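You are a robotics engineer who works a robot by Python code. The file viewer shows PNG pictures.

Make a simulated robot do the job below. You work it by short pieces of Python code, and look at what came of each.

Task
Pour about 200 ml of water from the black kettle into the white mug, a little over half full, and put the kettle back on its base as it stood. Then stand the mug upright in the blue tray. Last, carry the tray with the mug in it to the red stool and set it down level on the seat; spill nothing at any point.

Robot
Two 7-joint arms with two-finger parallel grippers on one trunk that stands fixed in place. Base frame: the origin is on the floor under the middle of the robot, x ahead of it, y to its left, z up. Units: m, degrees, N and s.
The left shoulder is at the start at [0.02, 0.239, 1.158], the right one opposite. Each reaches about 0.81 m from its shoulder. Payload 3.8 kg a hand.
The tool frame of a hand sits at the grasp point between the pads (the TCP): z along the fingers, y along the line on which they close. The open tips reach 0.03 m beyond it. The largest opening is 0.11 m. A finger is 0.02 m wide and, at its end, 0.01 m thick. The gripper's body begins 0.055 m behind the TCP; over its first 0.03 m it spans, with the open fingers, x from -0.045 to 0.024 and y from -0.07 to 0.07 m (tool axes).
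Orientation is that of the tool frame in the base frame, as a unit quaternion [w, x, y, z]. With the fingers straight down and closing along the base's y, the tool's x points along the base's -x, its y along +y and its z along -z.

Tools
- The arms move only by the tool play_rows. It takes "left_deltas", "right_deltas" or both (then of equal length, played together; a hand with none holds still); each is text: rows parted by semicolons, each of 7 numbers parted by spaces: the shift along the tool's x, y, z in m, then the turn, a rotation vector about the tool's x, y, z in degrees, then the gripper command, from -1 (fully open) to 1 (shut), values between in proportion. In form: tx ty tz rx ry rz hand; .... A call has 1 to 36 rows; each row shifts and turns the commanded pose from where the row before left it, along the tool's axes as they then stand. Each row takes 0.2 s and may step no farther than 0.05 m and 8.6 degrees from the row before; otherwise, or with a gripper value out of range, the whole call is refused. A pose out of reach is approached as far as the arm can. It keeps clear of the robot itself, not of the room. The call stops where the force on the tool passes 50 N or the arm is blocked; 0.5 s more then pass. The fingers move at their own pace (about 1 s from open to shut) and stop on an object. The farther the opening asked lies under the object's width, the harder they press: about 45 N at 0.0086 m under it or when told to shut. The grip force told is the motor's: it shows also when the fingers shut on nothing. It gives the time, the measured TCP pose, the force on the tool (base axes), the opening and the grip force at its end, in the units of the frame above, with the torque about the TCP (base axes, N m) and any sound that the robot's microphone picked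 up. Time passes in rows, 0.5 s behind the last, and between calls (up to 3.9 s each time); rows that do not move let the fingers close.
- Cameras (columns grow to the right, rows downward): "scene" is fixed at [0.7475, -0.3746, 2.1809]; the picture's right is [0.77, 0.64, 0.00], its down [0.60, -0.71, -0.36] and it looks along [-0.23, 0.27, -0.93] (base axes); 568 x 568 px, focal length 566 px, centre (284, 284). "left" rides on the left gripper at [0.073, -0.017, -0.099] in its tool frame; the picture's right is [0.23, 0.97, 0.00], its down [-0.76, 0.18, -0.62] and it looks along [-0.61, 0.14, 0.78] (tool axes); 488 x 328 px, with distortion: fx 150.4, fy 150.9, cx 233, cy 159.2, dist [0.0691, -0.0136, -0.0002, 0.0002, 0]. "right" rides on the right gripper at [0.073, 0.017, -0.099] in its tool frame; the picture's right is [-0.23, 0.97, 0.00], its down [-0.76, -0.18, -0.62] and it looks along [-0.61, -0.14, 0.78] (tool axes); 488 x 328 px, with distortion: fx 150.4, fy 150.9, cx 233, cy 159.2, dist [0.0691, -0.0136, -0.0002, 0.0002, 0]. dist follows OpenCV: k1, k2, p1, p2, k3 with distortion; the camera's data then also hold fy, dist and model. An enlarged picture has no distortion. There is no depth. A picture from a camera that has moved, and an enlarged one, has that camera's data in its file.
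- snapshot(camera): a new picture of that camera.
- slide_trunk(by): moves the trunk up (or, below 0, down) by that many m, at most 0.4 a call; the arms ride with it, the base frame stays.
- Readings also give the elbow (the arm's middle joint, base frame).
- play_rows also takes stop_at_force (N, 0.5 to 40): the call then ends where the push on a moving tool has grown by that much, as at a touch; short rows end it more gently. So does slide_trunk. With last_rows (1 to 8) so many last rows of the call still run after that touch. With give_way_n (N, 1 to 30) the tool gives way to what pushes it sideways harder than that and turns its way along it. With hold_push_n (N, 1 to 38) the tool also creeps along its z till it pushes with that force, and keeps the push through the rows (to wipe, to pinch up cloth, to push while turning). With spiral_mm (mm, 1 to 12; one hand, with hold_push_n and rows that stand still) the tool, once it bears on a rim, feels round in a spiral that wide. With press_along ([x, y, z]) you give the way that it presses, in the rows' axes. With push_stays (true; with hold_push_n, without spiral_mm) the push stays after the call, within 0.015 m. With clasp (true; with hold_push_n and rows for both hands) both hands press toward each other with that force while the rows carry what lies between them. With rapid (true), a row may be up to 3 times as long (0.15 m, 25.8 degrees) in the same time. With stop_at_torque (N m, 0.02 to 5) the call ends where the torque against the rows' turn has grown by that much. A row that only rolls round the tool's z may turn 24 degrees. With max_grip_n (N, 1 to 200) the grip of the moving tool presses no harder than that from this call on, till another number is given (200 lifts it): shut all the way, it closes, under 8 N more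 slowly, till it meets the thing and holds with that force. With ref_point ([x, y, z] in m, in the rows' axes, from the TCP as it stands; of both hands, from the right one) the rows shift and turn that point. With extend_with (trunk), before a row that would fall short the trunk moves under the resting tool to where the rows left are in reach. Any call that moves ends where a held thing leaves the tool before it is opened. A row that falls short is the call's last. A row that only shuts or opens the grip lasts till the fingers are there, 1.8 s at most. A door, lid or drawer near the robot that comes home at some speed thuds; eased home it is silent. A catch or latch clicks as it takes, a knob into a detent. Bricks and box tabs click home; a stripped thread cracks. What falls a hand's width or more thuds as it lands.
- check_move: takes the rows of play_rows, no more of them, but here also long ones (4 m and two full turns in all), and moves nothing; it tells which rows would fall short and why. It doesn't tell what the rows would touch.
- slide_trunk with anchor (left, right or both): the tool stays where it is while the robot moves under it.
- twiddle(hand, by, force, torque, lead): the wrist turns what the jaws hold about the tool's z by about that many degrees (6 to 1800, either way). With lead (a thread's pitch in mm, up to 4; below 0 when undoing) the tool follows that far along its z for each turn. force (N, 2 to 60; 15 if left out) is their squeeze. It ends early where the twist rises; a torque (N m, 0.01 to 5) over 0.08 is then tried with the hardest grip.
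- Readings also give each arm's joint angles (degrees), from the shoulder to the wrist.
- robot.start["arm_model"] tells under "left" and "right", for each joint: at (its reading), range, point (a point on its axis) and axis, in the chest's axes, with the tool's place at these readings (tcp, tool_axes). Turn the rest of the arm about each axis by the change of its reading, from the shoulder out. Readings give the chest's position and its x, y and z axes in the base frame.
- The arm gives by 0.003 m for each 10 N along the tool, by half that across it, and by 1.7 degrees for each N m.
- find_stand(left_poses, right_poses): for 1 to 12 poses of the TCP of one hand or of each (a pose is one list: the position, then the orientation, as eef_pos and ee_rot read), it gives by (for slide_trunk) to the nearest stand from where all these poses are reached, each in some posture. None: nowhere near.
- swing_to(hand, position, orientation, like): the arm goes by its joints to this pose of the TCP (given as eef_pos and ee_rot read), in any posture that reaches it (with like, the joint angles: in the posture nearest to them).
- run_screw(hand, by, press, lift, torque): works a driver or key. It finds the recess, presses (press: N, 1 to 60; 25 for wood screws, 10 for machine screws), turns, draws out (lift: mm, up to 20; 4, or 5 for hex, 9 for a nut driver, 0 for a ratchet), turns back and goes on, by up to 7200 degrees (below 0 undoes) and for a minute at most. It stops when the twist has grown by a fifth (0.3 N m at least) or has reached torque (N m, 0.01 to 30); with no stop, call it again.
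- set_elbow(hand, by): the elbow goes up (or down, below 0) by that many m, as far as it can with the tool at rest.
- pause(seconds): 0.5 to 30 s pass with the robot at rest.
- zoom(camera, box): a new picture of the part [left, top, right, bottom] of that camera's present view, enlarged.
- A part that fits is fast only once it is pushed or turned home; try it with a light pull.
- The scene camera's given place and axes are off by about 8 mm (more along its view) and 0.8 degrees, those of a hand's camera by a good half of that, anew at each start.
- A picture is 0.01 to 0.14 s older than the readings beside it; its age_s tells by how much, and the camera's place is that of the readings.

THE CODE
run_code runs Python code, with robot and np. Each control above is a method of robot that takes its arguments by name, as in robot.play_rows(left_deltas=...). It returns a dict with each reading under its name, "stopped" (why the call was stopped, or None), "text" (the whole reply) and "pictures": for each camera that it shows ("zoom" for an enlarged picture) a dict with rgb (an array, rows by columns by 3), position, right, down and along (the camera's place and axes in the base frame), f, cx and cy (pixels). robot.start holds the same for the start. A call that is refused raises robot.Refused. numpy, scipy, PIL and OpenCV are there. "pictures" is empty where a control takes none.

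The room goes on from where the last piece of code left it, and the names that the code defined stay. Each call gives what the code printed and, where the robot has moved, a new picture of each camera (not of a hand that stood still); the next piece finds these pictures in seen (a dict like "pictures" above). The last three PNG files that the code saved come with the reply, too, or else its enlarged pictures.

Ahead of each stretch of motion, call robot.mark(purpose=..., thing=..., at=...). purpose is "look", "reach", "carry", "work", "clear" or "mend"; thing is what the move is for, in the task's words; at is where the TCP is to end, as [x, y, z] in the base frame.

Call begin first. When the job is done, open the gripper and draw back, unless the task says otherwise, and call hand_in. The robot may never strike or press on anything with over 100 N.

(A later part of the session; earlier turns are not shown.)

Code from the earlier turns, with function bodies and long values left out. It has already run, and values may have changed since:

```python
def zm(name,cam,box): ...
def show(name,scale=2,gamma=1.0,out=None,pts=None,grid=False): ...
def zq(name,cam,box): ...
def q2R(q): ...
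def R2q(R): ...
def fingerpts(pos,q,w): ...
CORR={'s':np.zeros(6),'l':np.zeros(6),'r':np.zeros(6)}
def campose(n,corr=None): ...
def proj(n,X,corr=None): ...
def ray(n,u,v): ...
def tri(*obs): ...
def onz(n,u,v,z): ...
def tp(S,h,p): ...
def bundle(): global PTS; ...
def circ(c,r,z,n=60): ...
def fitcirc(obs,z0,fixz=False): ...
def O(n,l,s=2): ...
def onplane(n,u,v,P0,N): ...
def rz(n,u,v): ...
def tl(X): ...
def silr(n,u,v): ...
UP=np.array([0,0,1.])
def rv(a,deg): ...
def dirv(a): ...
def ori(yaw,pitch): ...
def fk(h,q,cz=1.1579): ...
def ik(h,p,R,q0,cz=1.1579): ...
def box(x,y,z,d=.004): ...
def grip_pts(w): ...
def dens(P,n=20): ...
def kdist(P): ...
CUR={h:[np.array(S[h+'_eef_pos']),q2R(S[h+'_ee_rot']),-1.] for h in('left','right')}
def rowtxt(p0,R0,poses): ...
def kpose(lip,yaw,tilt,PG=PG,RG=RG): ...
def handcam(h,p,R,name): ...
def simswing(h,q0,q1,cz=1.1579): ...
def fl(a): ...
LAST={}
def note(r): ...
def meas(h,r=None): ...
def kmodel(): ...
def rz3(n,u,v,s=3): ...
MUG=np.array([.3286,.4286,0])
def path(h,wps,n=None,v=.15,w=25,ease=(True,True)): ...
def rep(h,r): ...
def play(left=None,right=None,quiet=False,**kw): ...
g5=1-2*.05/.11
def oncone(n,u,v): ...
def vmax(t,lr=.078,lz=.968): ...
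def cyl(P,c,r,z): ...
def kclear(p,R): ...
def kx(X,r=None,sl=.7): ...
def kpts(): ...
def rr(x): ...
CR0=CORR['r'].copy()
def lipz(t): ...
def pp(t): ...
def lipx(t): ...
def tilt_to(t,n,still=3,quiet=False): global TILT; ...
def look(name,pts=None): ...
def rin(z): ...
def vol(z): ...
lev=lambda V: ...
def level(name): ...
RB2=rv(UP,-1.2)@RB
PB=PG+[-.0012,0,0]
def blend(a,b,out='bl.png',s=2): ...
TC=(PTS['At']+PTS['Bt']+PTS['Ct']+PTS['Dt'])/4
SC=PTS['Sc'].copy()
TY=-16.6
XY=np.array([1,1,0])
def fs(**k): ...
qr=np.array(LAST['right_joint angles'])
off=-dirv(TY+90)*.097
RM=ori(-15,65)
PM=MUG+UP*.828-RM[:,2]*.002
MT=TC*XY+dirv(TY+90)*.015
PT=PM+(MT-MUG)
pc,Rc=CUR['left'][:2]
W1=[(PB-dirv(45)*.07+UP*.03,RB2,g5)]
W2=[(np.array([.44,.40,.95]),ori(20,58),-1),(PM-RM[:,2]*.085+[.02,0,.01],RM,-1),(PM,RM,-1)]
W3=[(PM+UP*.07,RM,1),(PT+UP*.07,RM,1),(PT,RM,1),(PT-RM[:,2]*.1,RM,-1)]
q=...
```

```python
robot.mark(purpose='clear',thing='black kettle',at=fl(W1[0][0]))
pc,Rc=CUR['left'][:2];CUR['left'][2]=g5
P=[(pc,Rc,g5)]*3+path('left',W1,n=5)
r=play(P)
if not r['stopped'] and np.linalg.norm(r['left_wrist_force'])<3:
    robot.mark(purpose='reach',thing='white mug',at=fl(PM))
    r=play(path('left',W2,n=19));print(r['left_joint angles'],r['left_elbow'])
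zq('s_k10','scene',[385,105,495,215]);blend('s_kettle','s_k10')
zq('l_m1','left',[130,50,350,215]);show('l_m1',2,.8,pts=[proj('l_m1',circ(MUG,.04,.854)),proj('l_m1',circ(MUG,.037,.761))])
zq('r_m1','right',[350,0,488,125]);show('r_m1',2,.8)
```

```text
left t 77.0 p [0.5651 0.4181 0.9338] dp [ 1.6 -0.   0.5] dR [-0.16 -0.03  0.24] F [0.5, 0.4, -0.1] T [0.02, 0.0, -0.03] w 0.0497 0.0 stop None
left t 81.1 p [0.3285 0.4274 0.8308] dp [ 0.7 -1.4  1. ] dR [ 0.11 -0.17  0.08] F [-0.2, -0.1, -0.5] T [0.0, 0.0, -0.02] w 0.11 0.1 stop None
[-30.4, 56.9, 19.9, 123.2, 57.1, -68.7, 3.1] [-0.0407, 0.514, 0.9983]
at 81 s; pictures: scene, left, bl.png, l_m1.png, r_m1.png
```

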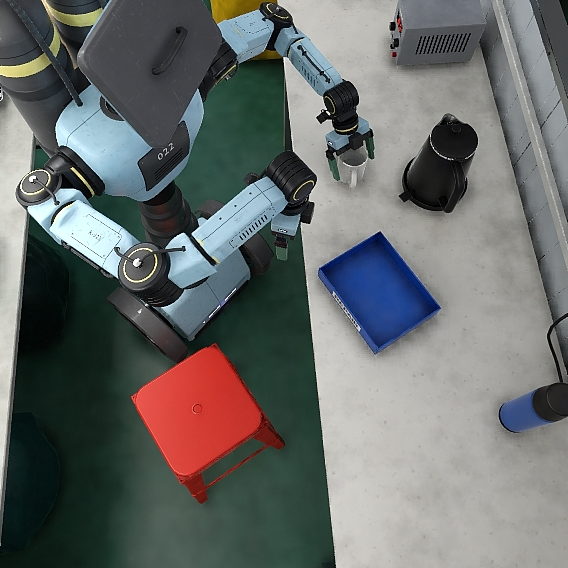

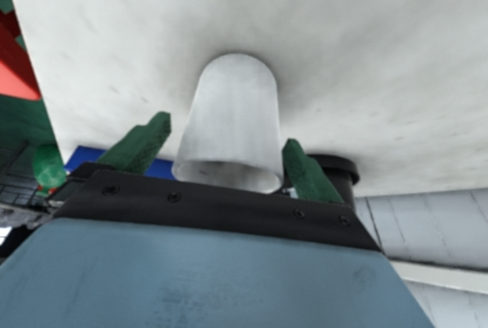

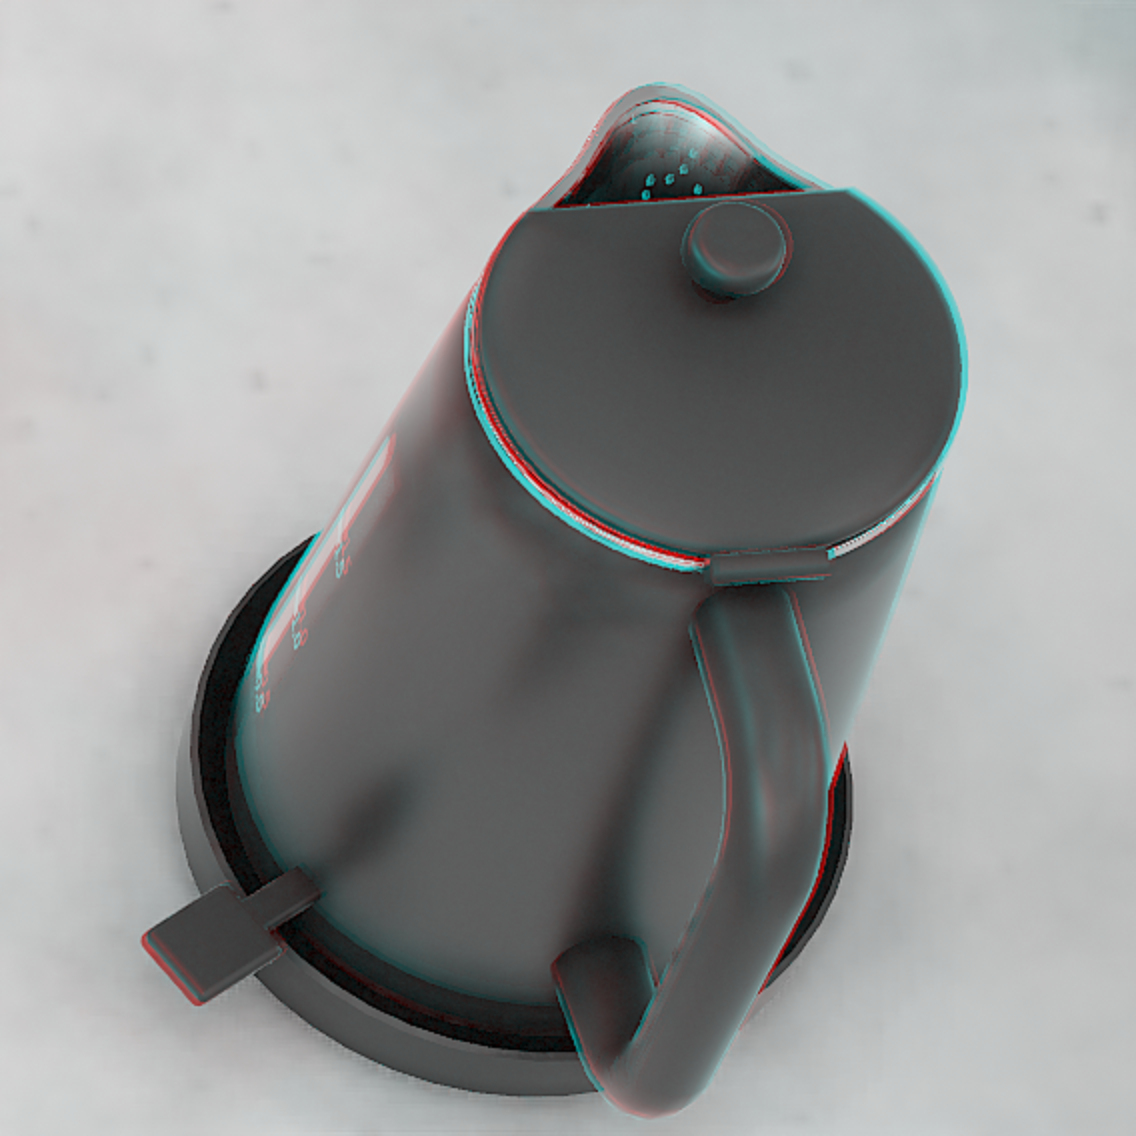

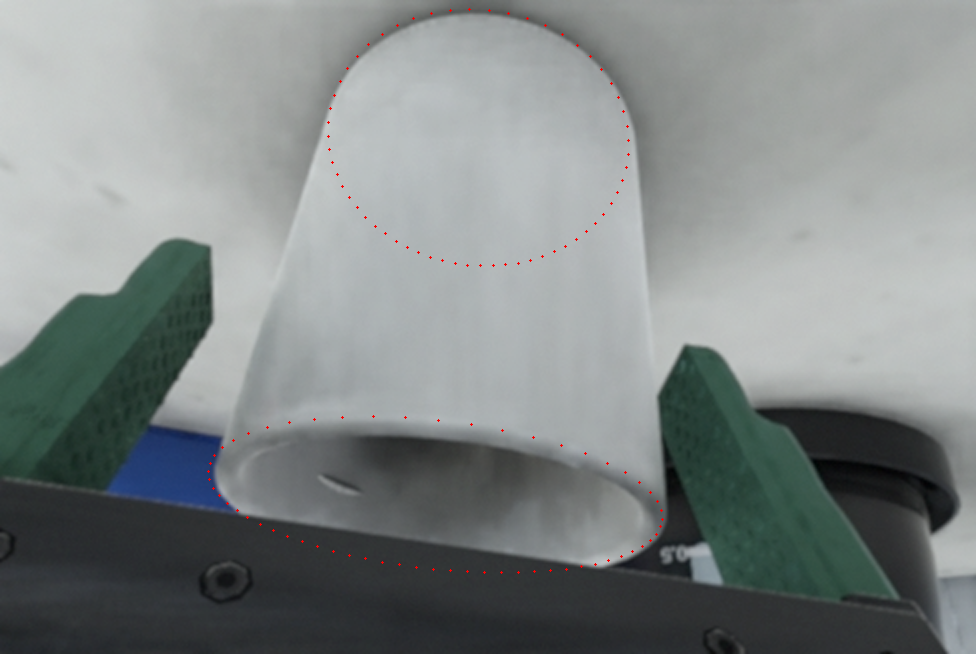

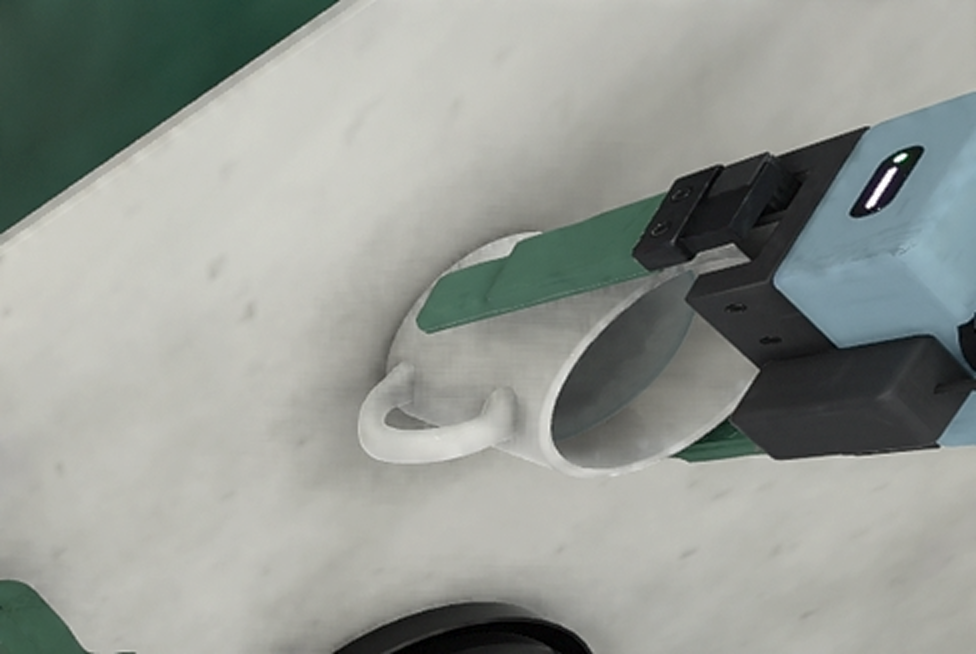

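```python
PM2=PM+RM[:,1]*.0015
r=play([(PM2,RM,-.7)]+[(PM2,RM,1.)]*5,max_grip_n=30)
M0=dict(LAST);zq('l_m2','left',[130,50,350,215])
if .072<r['left_width']<.084:
    PT=PM2+(MT-MUG)
    robot.mark(purpose='carry',thing='white mug',at=fl(PT+UP*.003))
    d=(PT-PM2)/np.linalg.norm(PT-PM2)
    W=[(PM2+UP*.03,RM,1),(PM2+UP*.075+d*.08,RM,1),(PT+UP*.075-d*.06,RM,1),(PT+UP*.045-d*.006,RM,1),(PT+UP*.02,RM,1)]
    P=path('left',W,n=26)
    r=play(P+[P[-1]]*2);print(r['left_mean force'],r['left_joint angles'],r['left_elbow'])
    zq('l_m3','left',[130,50,350,215]);blend('l_m2','l_m3')
    zq('s_t1','scene',[305,220,450,365]);show('s_t1',2,.8)
    zq('r_t1','right',[200,70,340,195]);show('r_t1',2,.8)
```

```text
left t 83.6 p [0.3291 0.4303 0.829 ] dp [ 0.9  0.  -0.8] dR [ 0.08 -0.17  0.19] F [-0.5, 0.1, -0.4] T [0.0, -0.01, -0.02] w 0.079 27.3 stop None
left t 89.3 p [0.616  0.1978 0.8488] dp [ 1.8 -0.3 -1. ] dR [ 0.08 -0.17  0.19] F [-1.0, -0.6, -4.8] T [0.03, 0.02, 0.01] w 0.079 26.9 stop None
[-0.11, -0.2, -5.14] [49.3, 21.3, -39.7, 72.5, 37.3, -78.8, 13.1] [0.2659, 0.3371, 0.9729]
at 89 s; pictures: scene, left, bl.png, s_t1.png, r_t1.png
```

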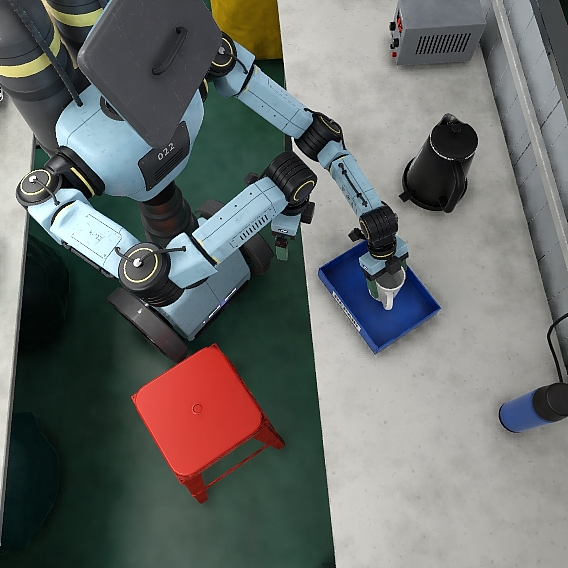

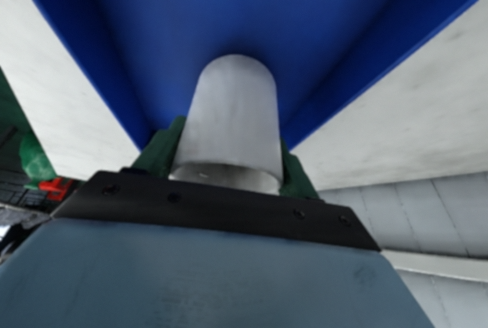

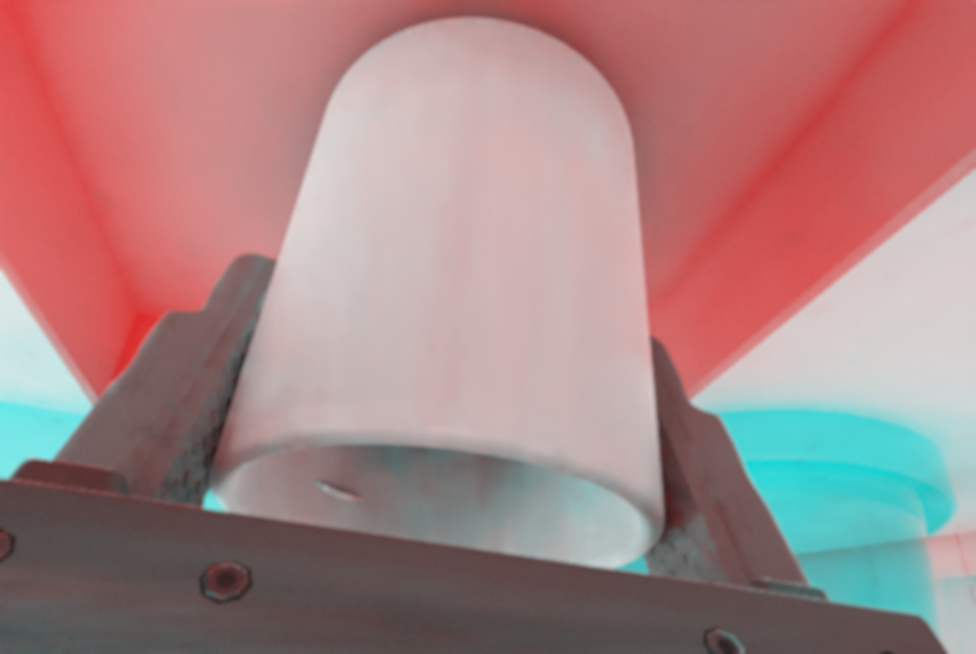

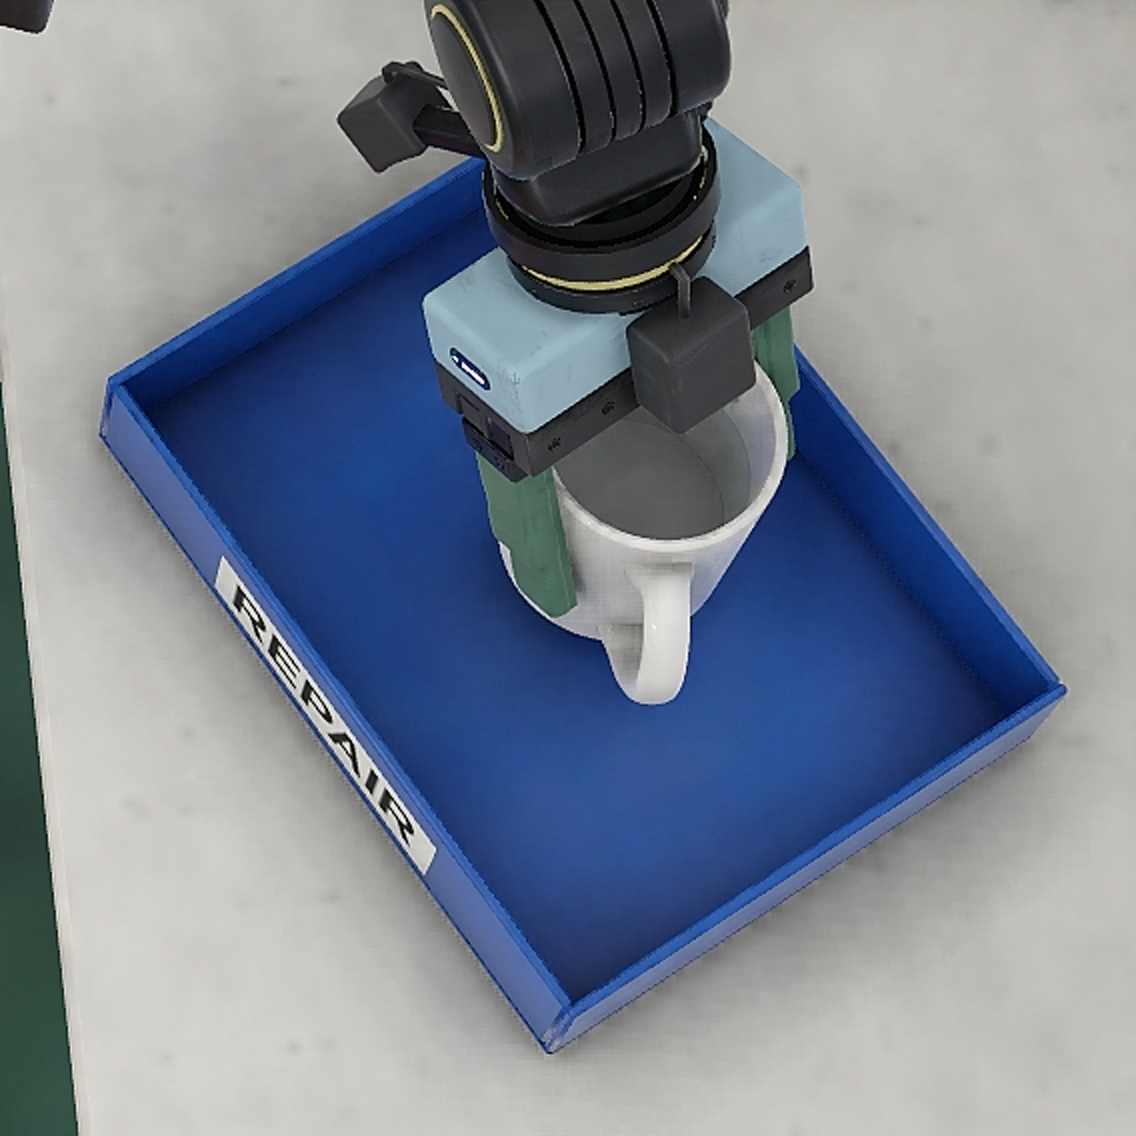

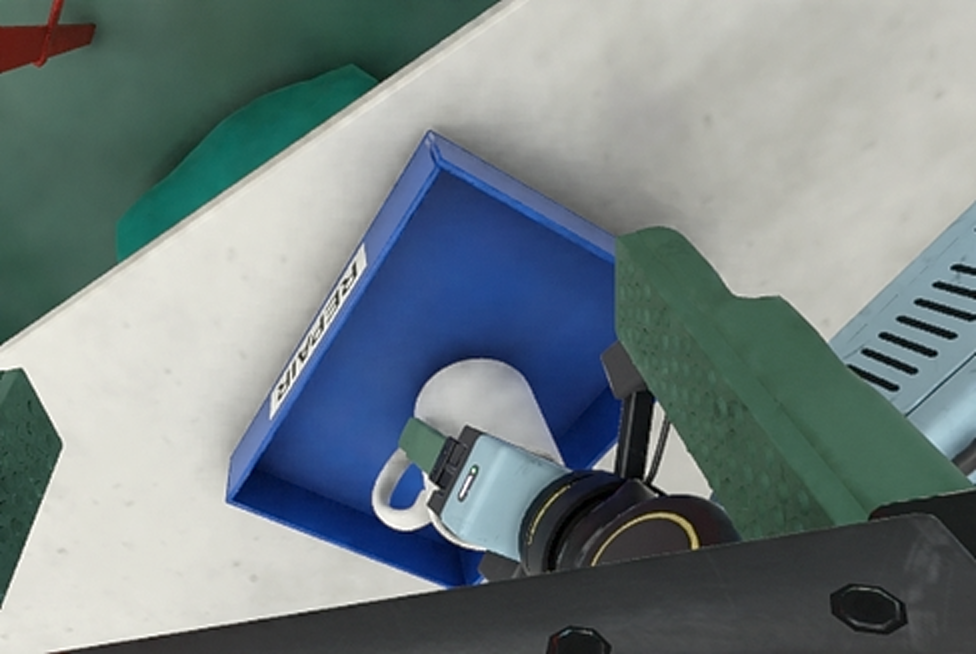

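```python
PT=PT-dirv(TY)*.003-dirv(TY+90)*.003
r=play(path('left',[(PT+UP*.01,RM,1),(PT+UP*.0015,RM,1)],n=8),stop_at_force=4)
```

```text
left t 91.5 p [0.6114 0.1949 0.8337] dp [ 0.9 -1.2  2.4] dR [ 0.22 -0.19  0.11] F [0.0, 0.3, -2.3] T [0.03, -0.02, 0.01] w 0.079 27.1 stop stopped in row 8 (left hand): the force on the tool changed by as much as was asked; the commanded pose now lies on the row's line, as far along as the tool got
clock: 91.5
left_eef_pos: [0.6114, 0.1949, 0.8337]
left_ee_rot: [0.216, 0.127, 0.968, -0.026]
left_wrist_force: [0.0, 0.3, -2.3]
left_ft_torque: [0.03, -0.02, 0.01]
left_width: 0.079
left_grip_force: 27.1
left_joint angles: [47.8, 21.1, -40.0, 72.2, 36.5, -77.2, 13.3]
left_elbow: [0.2641, 0.3363, 0.9662]
right_eef_pos: [0.4189, 0.0452, 1.1154]
right_ee_rot: [0.002, -0.215, 0.977, -0.001]
right_wrist_force: [0.0, 0.2, 0.3]
right_ft_torque: [0.02, 0.01, 0.02]
right_width: 0.11
right_grip_force: 0.1
right_joint angles: [103.2, 4.1, -80.5, 80.8, -78.6, 102.1, -125.9]
right_elbow: [0.3323, -0.2327, 1.2354]
left joints allow a turn about the tool's z of: [200.0, -200.0]
trunk travel left (down, up): [-0.254, 0.316]
chest position: [-0.0001, -0.0, 1.1568]
chest axes: [[1.0, 0.0, -0.0001], [0.0, 1.0, 0.0], [0.0001, 0.0, 1.0]]
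stopped in row 8 (left hand): the force on the tool changed by as much as was asked; the commanded pose now lies on the row's line, as far along as the tool got
at 91 s; pictures: scene, left
```

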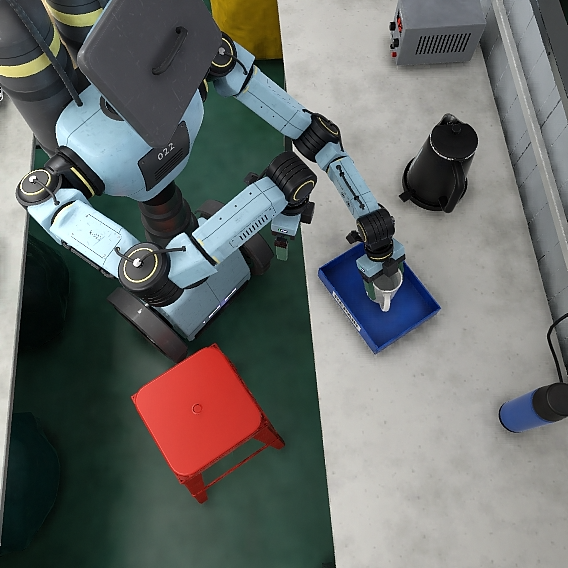

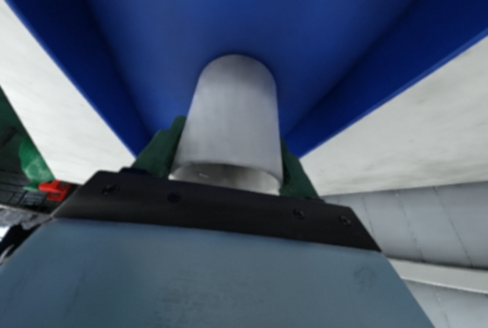

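```python
CUR['left'][0]=PT*XY+UP*.8335;CUR['left'][2]=-1.
pc=CUR['left'][0]
for park,pit in (([.38,.42,1.10],65),([.38,.42,1.10],75),([.36,.42,1.12],70)):
    W=[(pc-RM[:,2]*.08,RM,-1),(np.array([.52,.30,1.0]),ori(-10,(65+pit)/2),-1),(np.array(park),ori(0,pit),-1)]
    q=np.array(LAST['left_joint angles']);print(park,pit,robot.check_move(left_deltas=rowtxt(pc,RM,W))['text'])
    for i,(p,R,_) in enumerate(path('left',W,n=15)):
        q,e=ik('left',p,R,q)
        if i%3==2: print('  ',p,q.round(0),round(e,1),fk('left',q)[2][3].round(2),fk('left',q)[2][5].round(2))
```

```text
[0.38, 0.42, 1.1] 65 every row is in reach
   [0.5927 0.1991 0.8751] [ 48.  24. -38.  82.  38. -84.  16.] 0.0 [0.26 0.35 0.97] [0.52 0.22 1.05]
   [0.5484 0.2489 0.9604] [ 49.  34. -32.  98.  46. -98.  20.] 0.0 [0.24 0.4  0.99] [0.47 0.27 1.13]
   [0.4924 0.331  1.0276] [  47.   46.  -21.  109.   56. -107.   23.] 0.0 [0.21 0.46 1.02] [0.41 0.34 1.2 ]
   [0.4145 0.3968 1.0826] [  40.   58.   -4.  119.   68. -114.   28.] 0.0 [0.15 0.51 1.04] [0.33 0.4  1.25]
   [0.38 0.42 1.1 ] [  34.   64.    5.  122.   74. -115.   29.] 0.0 [0.12 0.53 1.06] [0.3  0.42 1.27]
[0.38, 0.42, 1.1] 75 every row is in reach
   [0.5927 0.1991 0.8751] [ 48.  24. -38.  82.  38. -84.  16.] 0.0 [0.26 0.35 0.97] [0.52 0.22 1.05]
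   [0.5484 0.2489 0.9604] [  50.   33.  -32.   96.   46. -100.   20.] 0.0 [0.25 0.4  1.  ] [0.48 0.27 1.14]
   [0.4924 0.331  1.0276] [  51.   44.  -23.  104.   57. -113.   23.] 0.0 [0.22 0.45 1.03] [0.43 0.34 1.21]
   [0.4145 0.3968 1.0826] [  51.   63.  -19.  113.   76. -115.   30.] 0.0 [0.16 0.52 1.08] [0.36 0.4  1.27]
   [0.38 0.42 1.1 ] [  48.   70.  -15.  116.   83. -115.   32.] 0.0 [0.13 0.54 1.1 ] [0.33 0.42 1.28]
[0.36, 0.42, 1.12] 70 every row is in reach
   [0.5918 0.1994 0.8773] [ 48.  24. -38.  82.  39. -85.  16.] 0.0 [0.26 0.36 0.97] [0.51 0.22 1.05]
   [0.5452 0.2564 0.9652] [  49.   34.  -31.   98.   47. -100.   20.] 0.0 [0.24 0.41 1.  ] [0.47 0.27 1.14]
   [0.4835 0.3375 1.0373] [  49.   46.  -20.  108.   58. -111.   24.] 0.0 [0.21 0.46 1.03] [0.41 0.35 1.21]
   [0.398  0.3995 1.0993] [  47.   64.  -11.  118.   77. -115.   31.] 0.0 [0.15 0.53 1.08] [0.33 0.4  1.28]
   [0.36 0.42 1.12] [  41.   72.   -3.  121.   84. -115.   33.] 0.0 [0.11 0.54 1.1 ] [0.29 0.42 1.3 ]
at 91 s; pictures: scene
```

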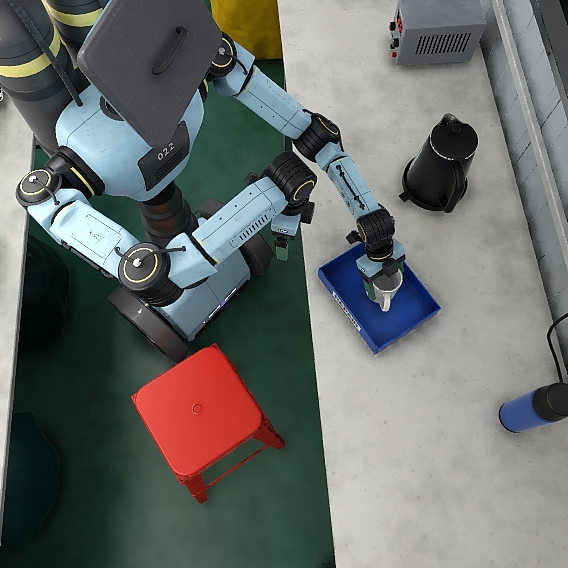

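```python
park=np.array([.36,.42,1.11])
robot.mark(purpose='clear',thing='white mug',at=fl(park))
W=[(pc-RM[:,2]*.05,RM,-1),(pc-RM[:,2]*.085,RM,-1),(np.array([.52,.30,1.0]),ori(-10,70),-1),(park,ori(0,76),-1)]
P=[(pc,RM,-1.)]*3+path('left',W,n=16)
MN=MT-dirv(TY)*.003-dirv(TY+90)*.003
print(min(cyl(np.vstack(list(grip_pts(.11).values()))@R.T+p,MN,.04,.859) for p,R,_ in P))
r=play(P);print(r['left_joint angles'],r['left_elbow'])
zq('s_t2','scene',[305,220,450,365]);show('s_t2',2,.8,pts=[proj('s_t2',circ(MN,.04,.8585)),proj('s_t2',np.array([PTS[k] for k in('At','Bt','Ct','Dt')]))])
CORR['r']=CR0.copy()
zq('r_t2','right',[200,70,340,195]);show('r_t2',3,.8,pts=[proj('r_t2',circ(MN,.04,.8585)),proj('r_t2',np.array([PTS[k] for k in('At','Ab','Bt','Ct','Dt')]))])
```

```text
0.0135
left t 95.8 p [0.3593 0.4194 1.1095] dp [-0.7 -0.6 -0.5] dR [-0.33 -0.25 -0.16] F [-0.8, -0.7, -0.4] T [0.0, -0.01, 0.0] w 0.1098 0.0 stop None
[63.1, 81.4, -33.8, 117.9, 92.4, -106.0, 34.0] [0.0918, 0.5555, 1.1497]
at 96 s; pictures: scene, left, s_t2.png, r_t2.png
```

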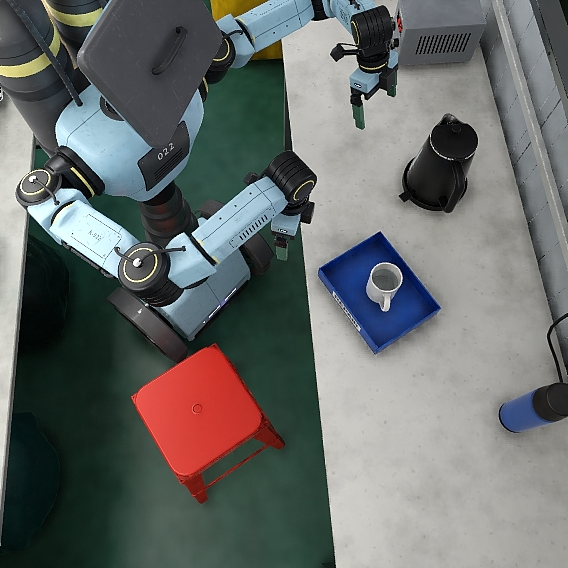

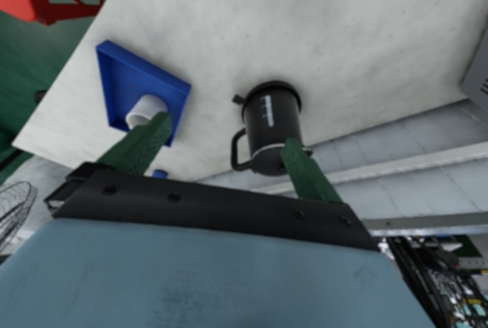

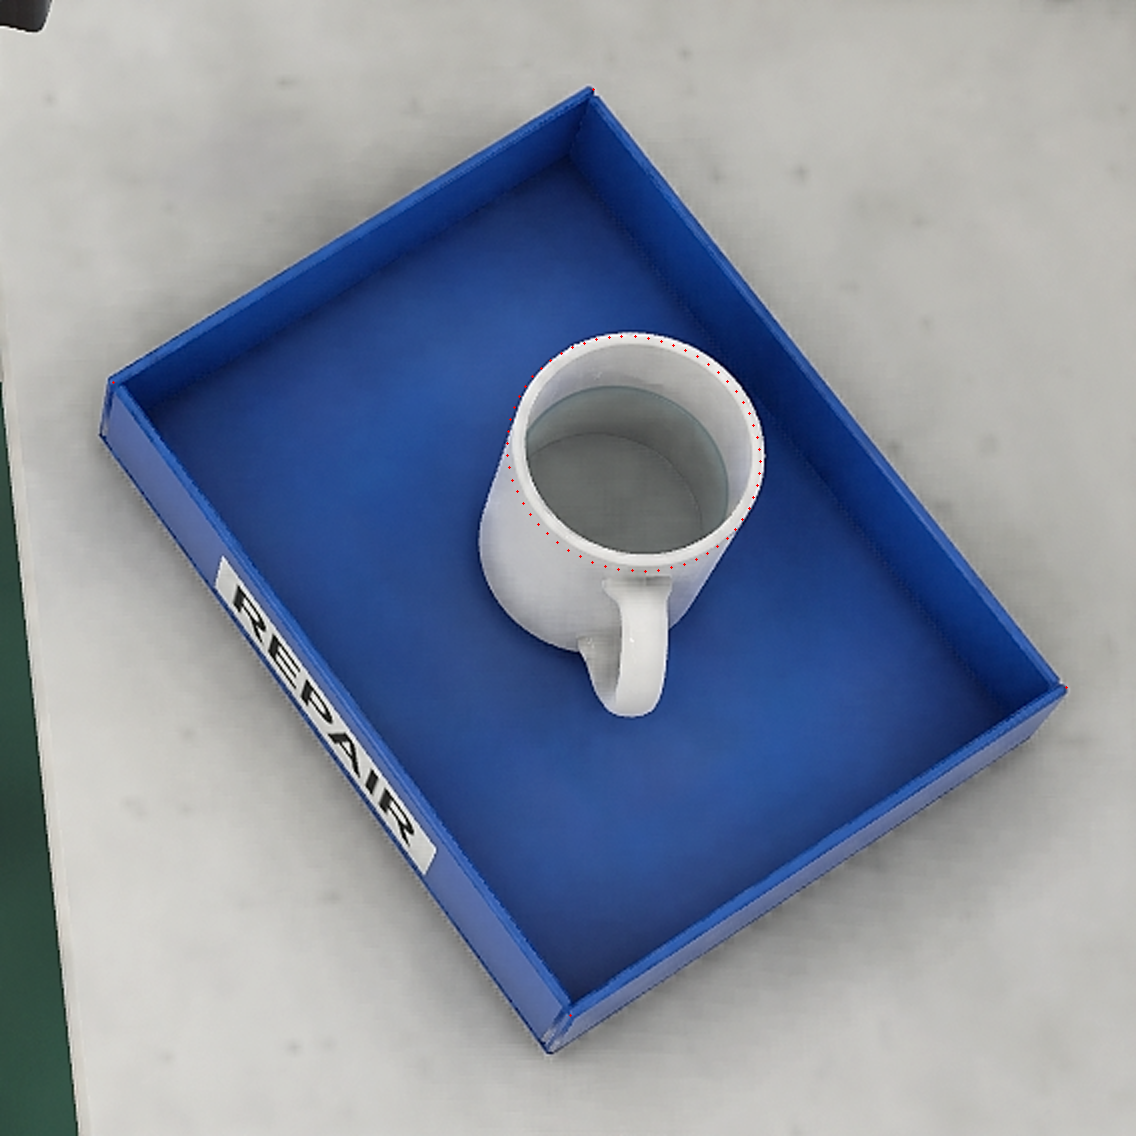

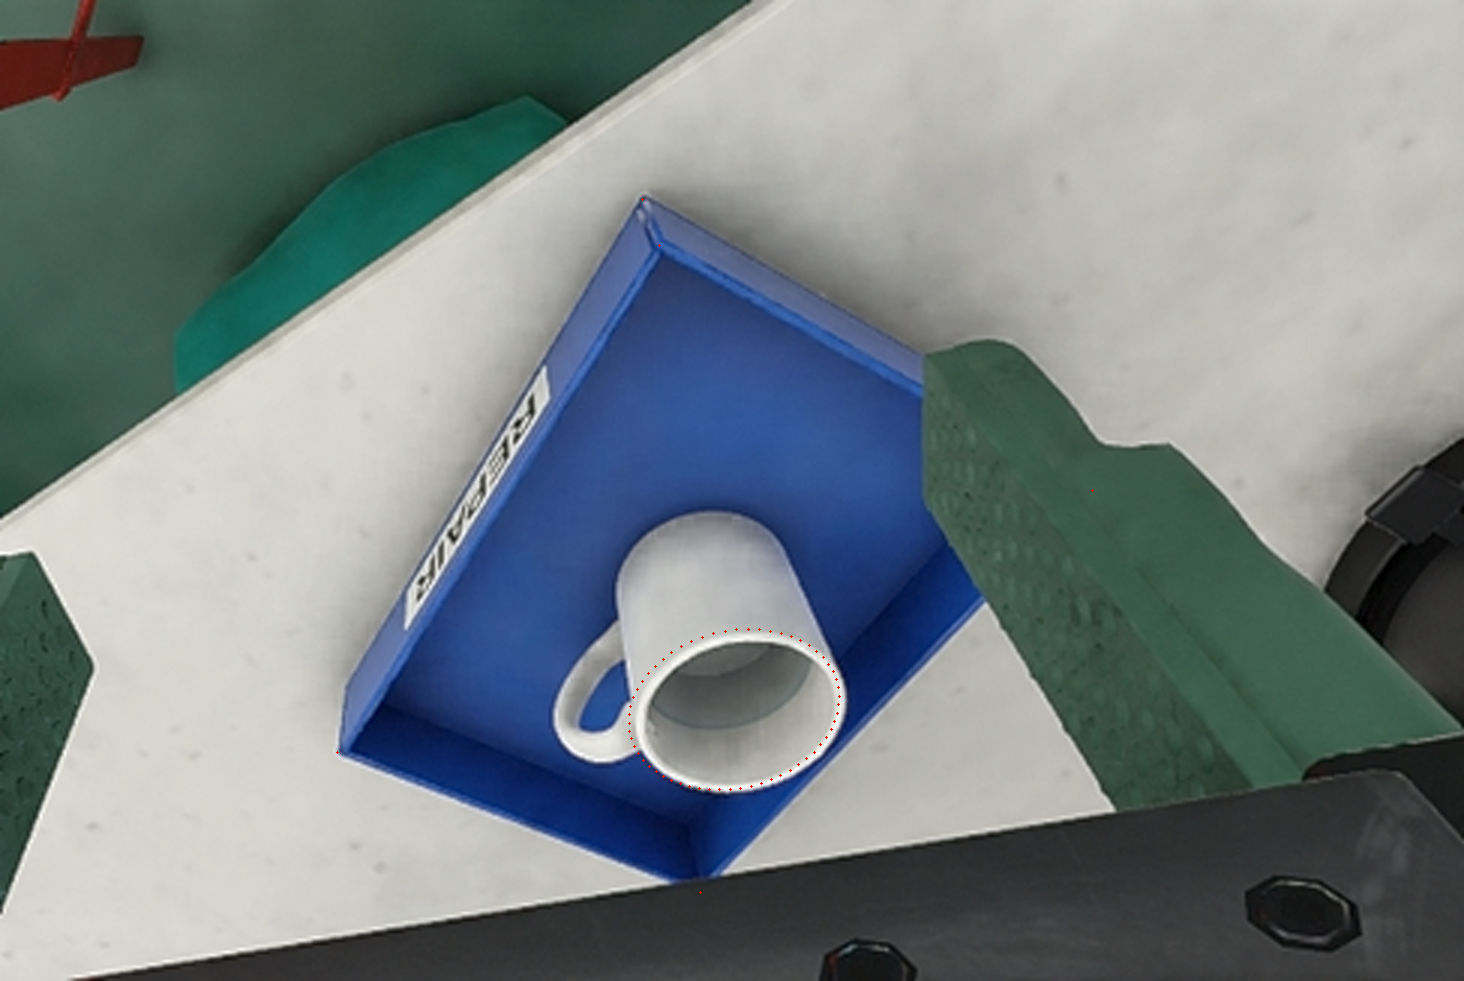

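```python
RT=ori(TY,60);WALL=(PTS['At']+PTS['Dt'])/2*XY+dirv(TY+90)*.002;PW=WALL-dirv(TY)*.006+UP*.803
robot.mark(purpose='reach',thing='blue tray',at=fl(PW))
r=note(robot.slide_trunk(by=-.2));print(r['text'])
for h in('left','right'): CUR[h][0]=CUR[h][0]-UP*.2;rep(h,r)
PS=PW+(SC-TC)*XY+UP*(.541-.761)
poses=[(PW+UP*.07-dirv(TY)*.02,RT,0),(PW,RT,0),(PW+UP*.03,RT,0),((PW+PS)/2*XY+UP*.83,RT,0),(PS+UP*.1,RT,0),(PS-UP*.015,RT,0)]
print(robot.check_move(right_deltas=rowtxt(*CUR['right'][:2],poses))['text'])
zq('r_st2','right',[0,0,200,130]);show('r_st2',3,.8,pts=[proj('r_st2',np.array([PTS[k] for k in('Sc','S1','S2','S3')]))])
```

```text
clock: 98.8
left_eef_pos: [0.3618, 0.4199, 0.9107]
left_ee_rot: [0.124, 0.0, 0.992, -0.002]
left_wrist_force: [-0.2, 0.5, 0.2]
left_ft_torque: [0.01, 0.01, 0.0]
left_width: 0.1098
left_grip_force: 0.0
left_joint angles: [63.4, 81.1, -33.8, 117.6, 92.3, -106.4, 34.0]
left_elbow: [0.0898, 0.5528, 0.9499]
right_eef_pos: [0.4183, 0.0451, 0.9159]
right_ee_rot: [0.002, -0.215, 0.977, -0.001]
right_wrist_force: [0.7, 0.9, 0.5]
right_ft_torque: [0.01, 0.02, -0.04]
right_width: 0.11
right_grip_force: 0.1
right_joint angles: [103.4, 4.1, -80.5, 80.7, -78.5, 102.2, -126.0]
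right_elbow: [0.335, -0.2312, 1.0369]
trunk travel left (down, up): [-0.054, 0.516]
chest position: [-0.0008, 0.0002, 0.9562]
chest axes: [[1.0, 0.0, 0.0], [0.0, 1.0, 0.0], [0.0, 0.0, 1.0]]
left t 98.8 p [0.3618 0.4199 0.9107] dp [ 1.8 -0.1  0.7] dR [-0.23 -0.25 -0.03] F [-0.2, 0.5, 0.2] T [0.01, 0.01, 0.0] w 0.1098 0.0 stop None
right t 98.8 p [0.4183 0.0451 0.9159] dp [-1.1 -2.6  2.7] dR [-0.12 -0.4  -0.18] F [0.7, 0.9, 0.5] T [0.01, 0.02, -0.04] w 0.11 0.1 stop None
every row is in reach
at 99 s; pictures: scene, right, left, r_st2.png
```

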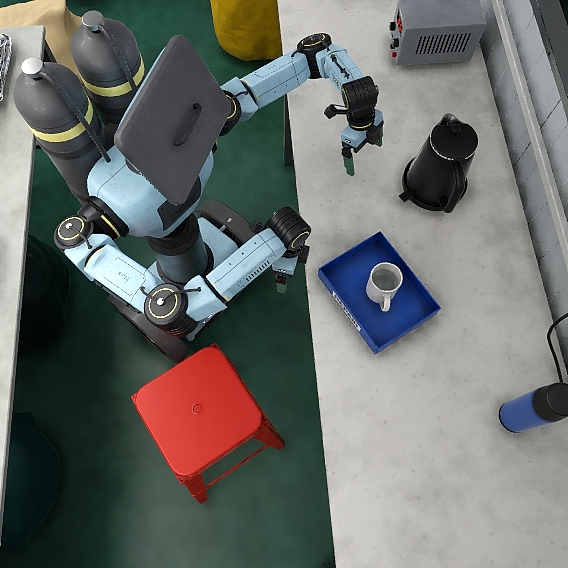

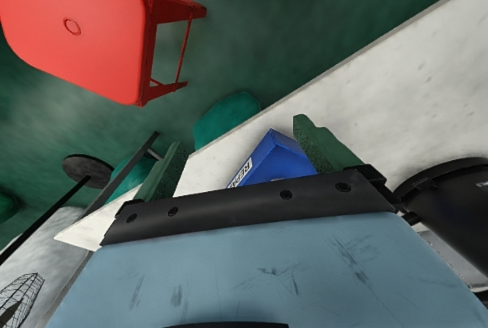

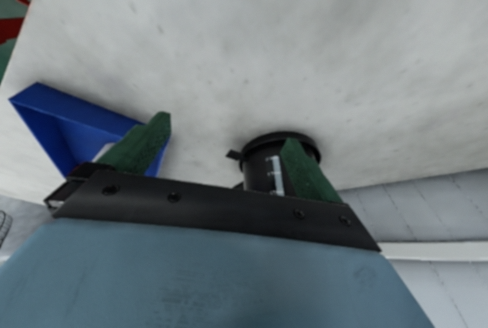

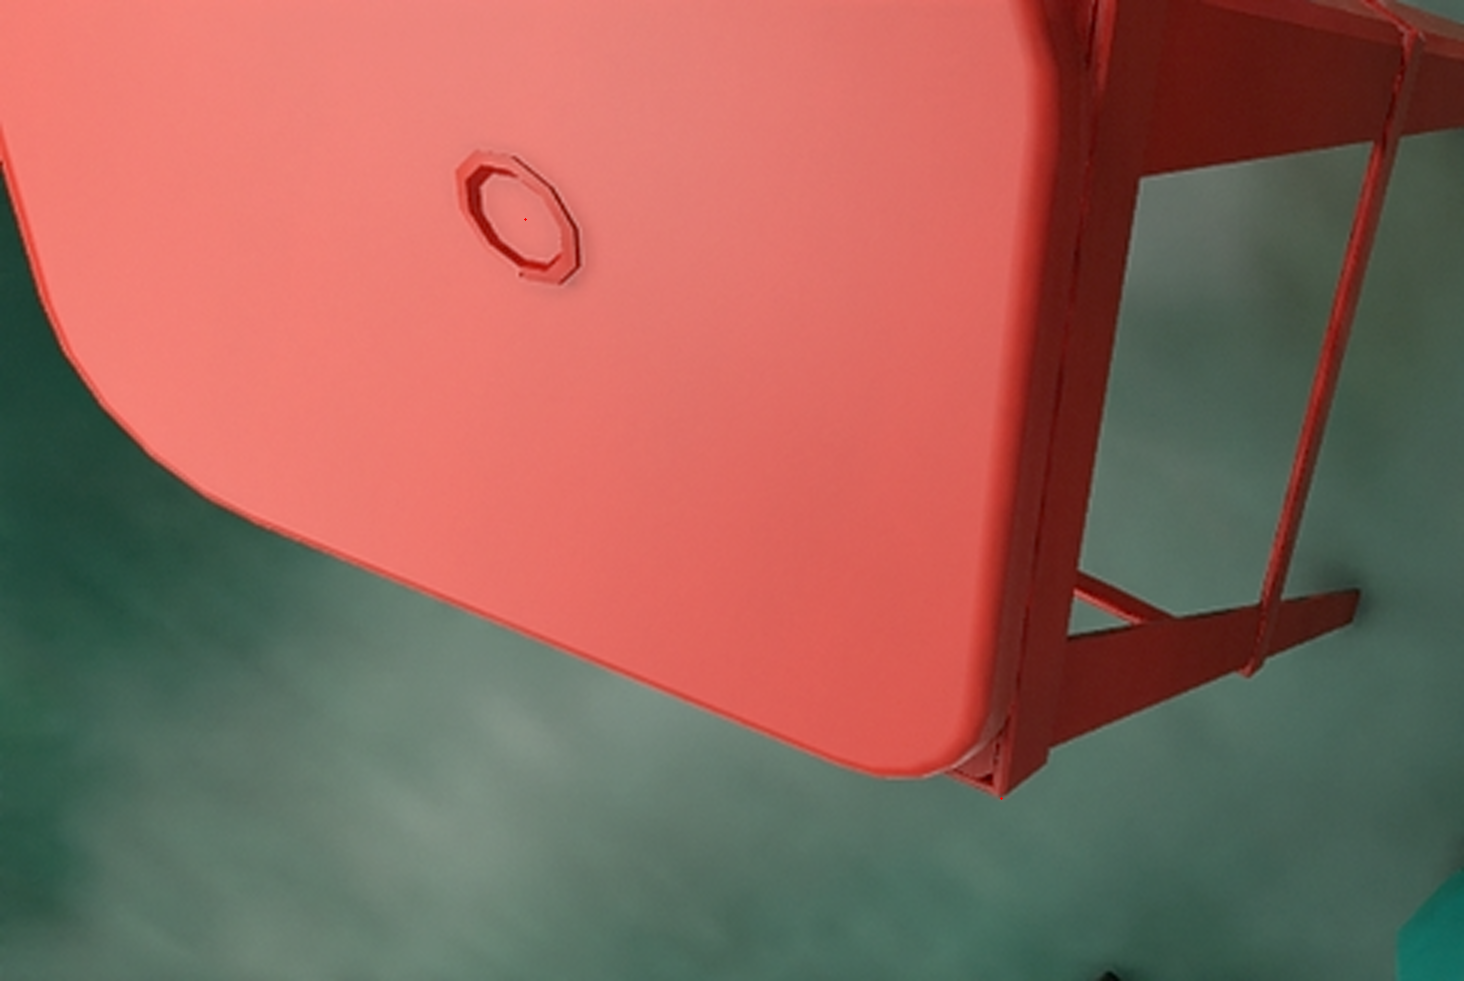

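```python
g4=1-2*.04/.11
P=path('right',[(PW+UP*.065-dirv(TY)*.03,RT,g4),(PW+UP*.002,RT,g4)],n=15)
P=[(p,R,min(g4,-1+.25*(i+1))) for i,(p,R,g_) in enumerate(P)]
print([cyl(np.vstack(list(grip_pts((1-g_)*.055+.01).values()))@R.T+p,MN,.04,.859) for p,R,g_ in P])
r=play(right=P);print(r['right_joint angles'],r['right_elbow'])
zq('r_t3','right',[130,30,400,230]);show('r_t3',3,.7,pts=[proj('r_t3',np.linspace(PTS['At'],PTS['Dt'],40)[8:]),proj('r_t3',circ(MN,.04,.8585))])
zq('s_t3','scene',[305,220,450,365]);show('s_t3',2,.8)
```

```text
[0.1851, 0.1746, 0.1559, 0.1339, 0.1136, 0.0939, 0.076, 0.0602, 0.0468, 0.0366, 0.0295, 0.0276, 0.0235, 0.0152, 0.0141]
right t 102.9 p [0.5778 0.0894 0.8059] dp [ 0.7 -1.3  0.9] dR [-0.21 -0.32 -0.11] F [-0.4, 0.8, 0.0] T [-0.02, 0.0, 0.0] w 0.0407 0.0 stop None
[97.6, -14.0, -101.8, 50.2, -105.9, 80.0, -96.2] [0.3245, -0.1329, 0.9915]
at 103 s; pictures: scene, right, r_t3.png, s_t3.png
```

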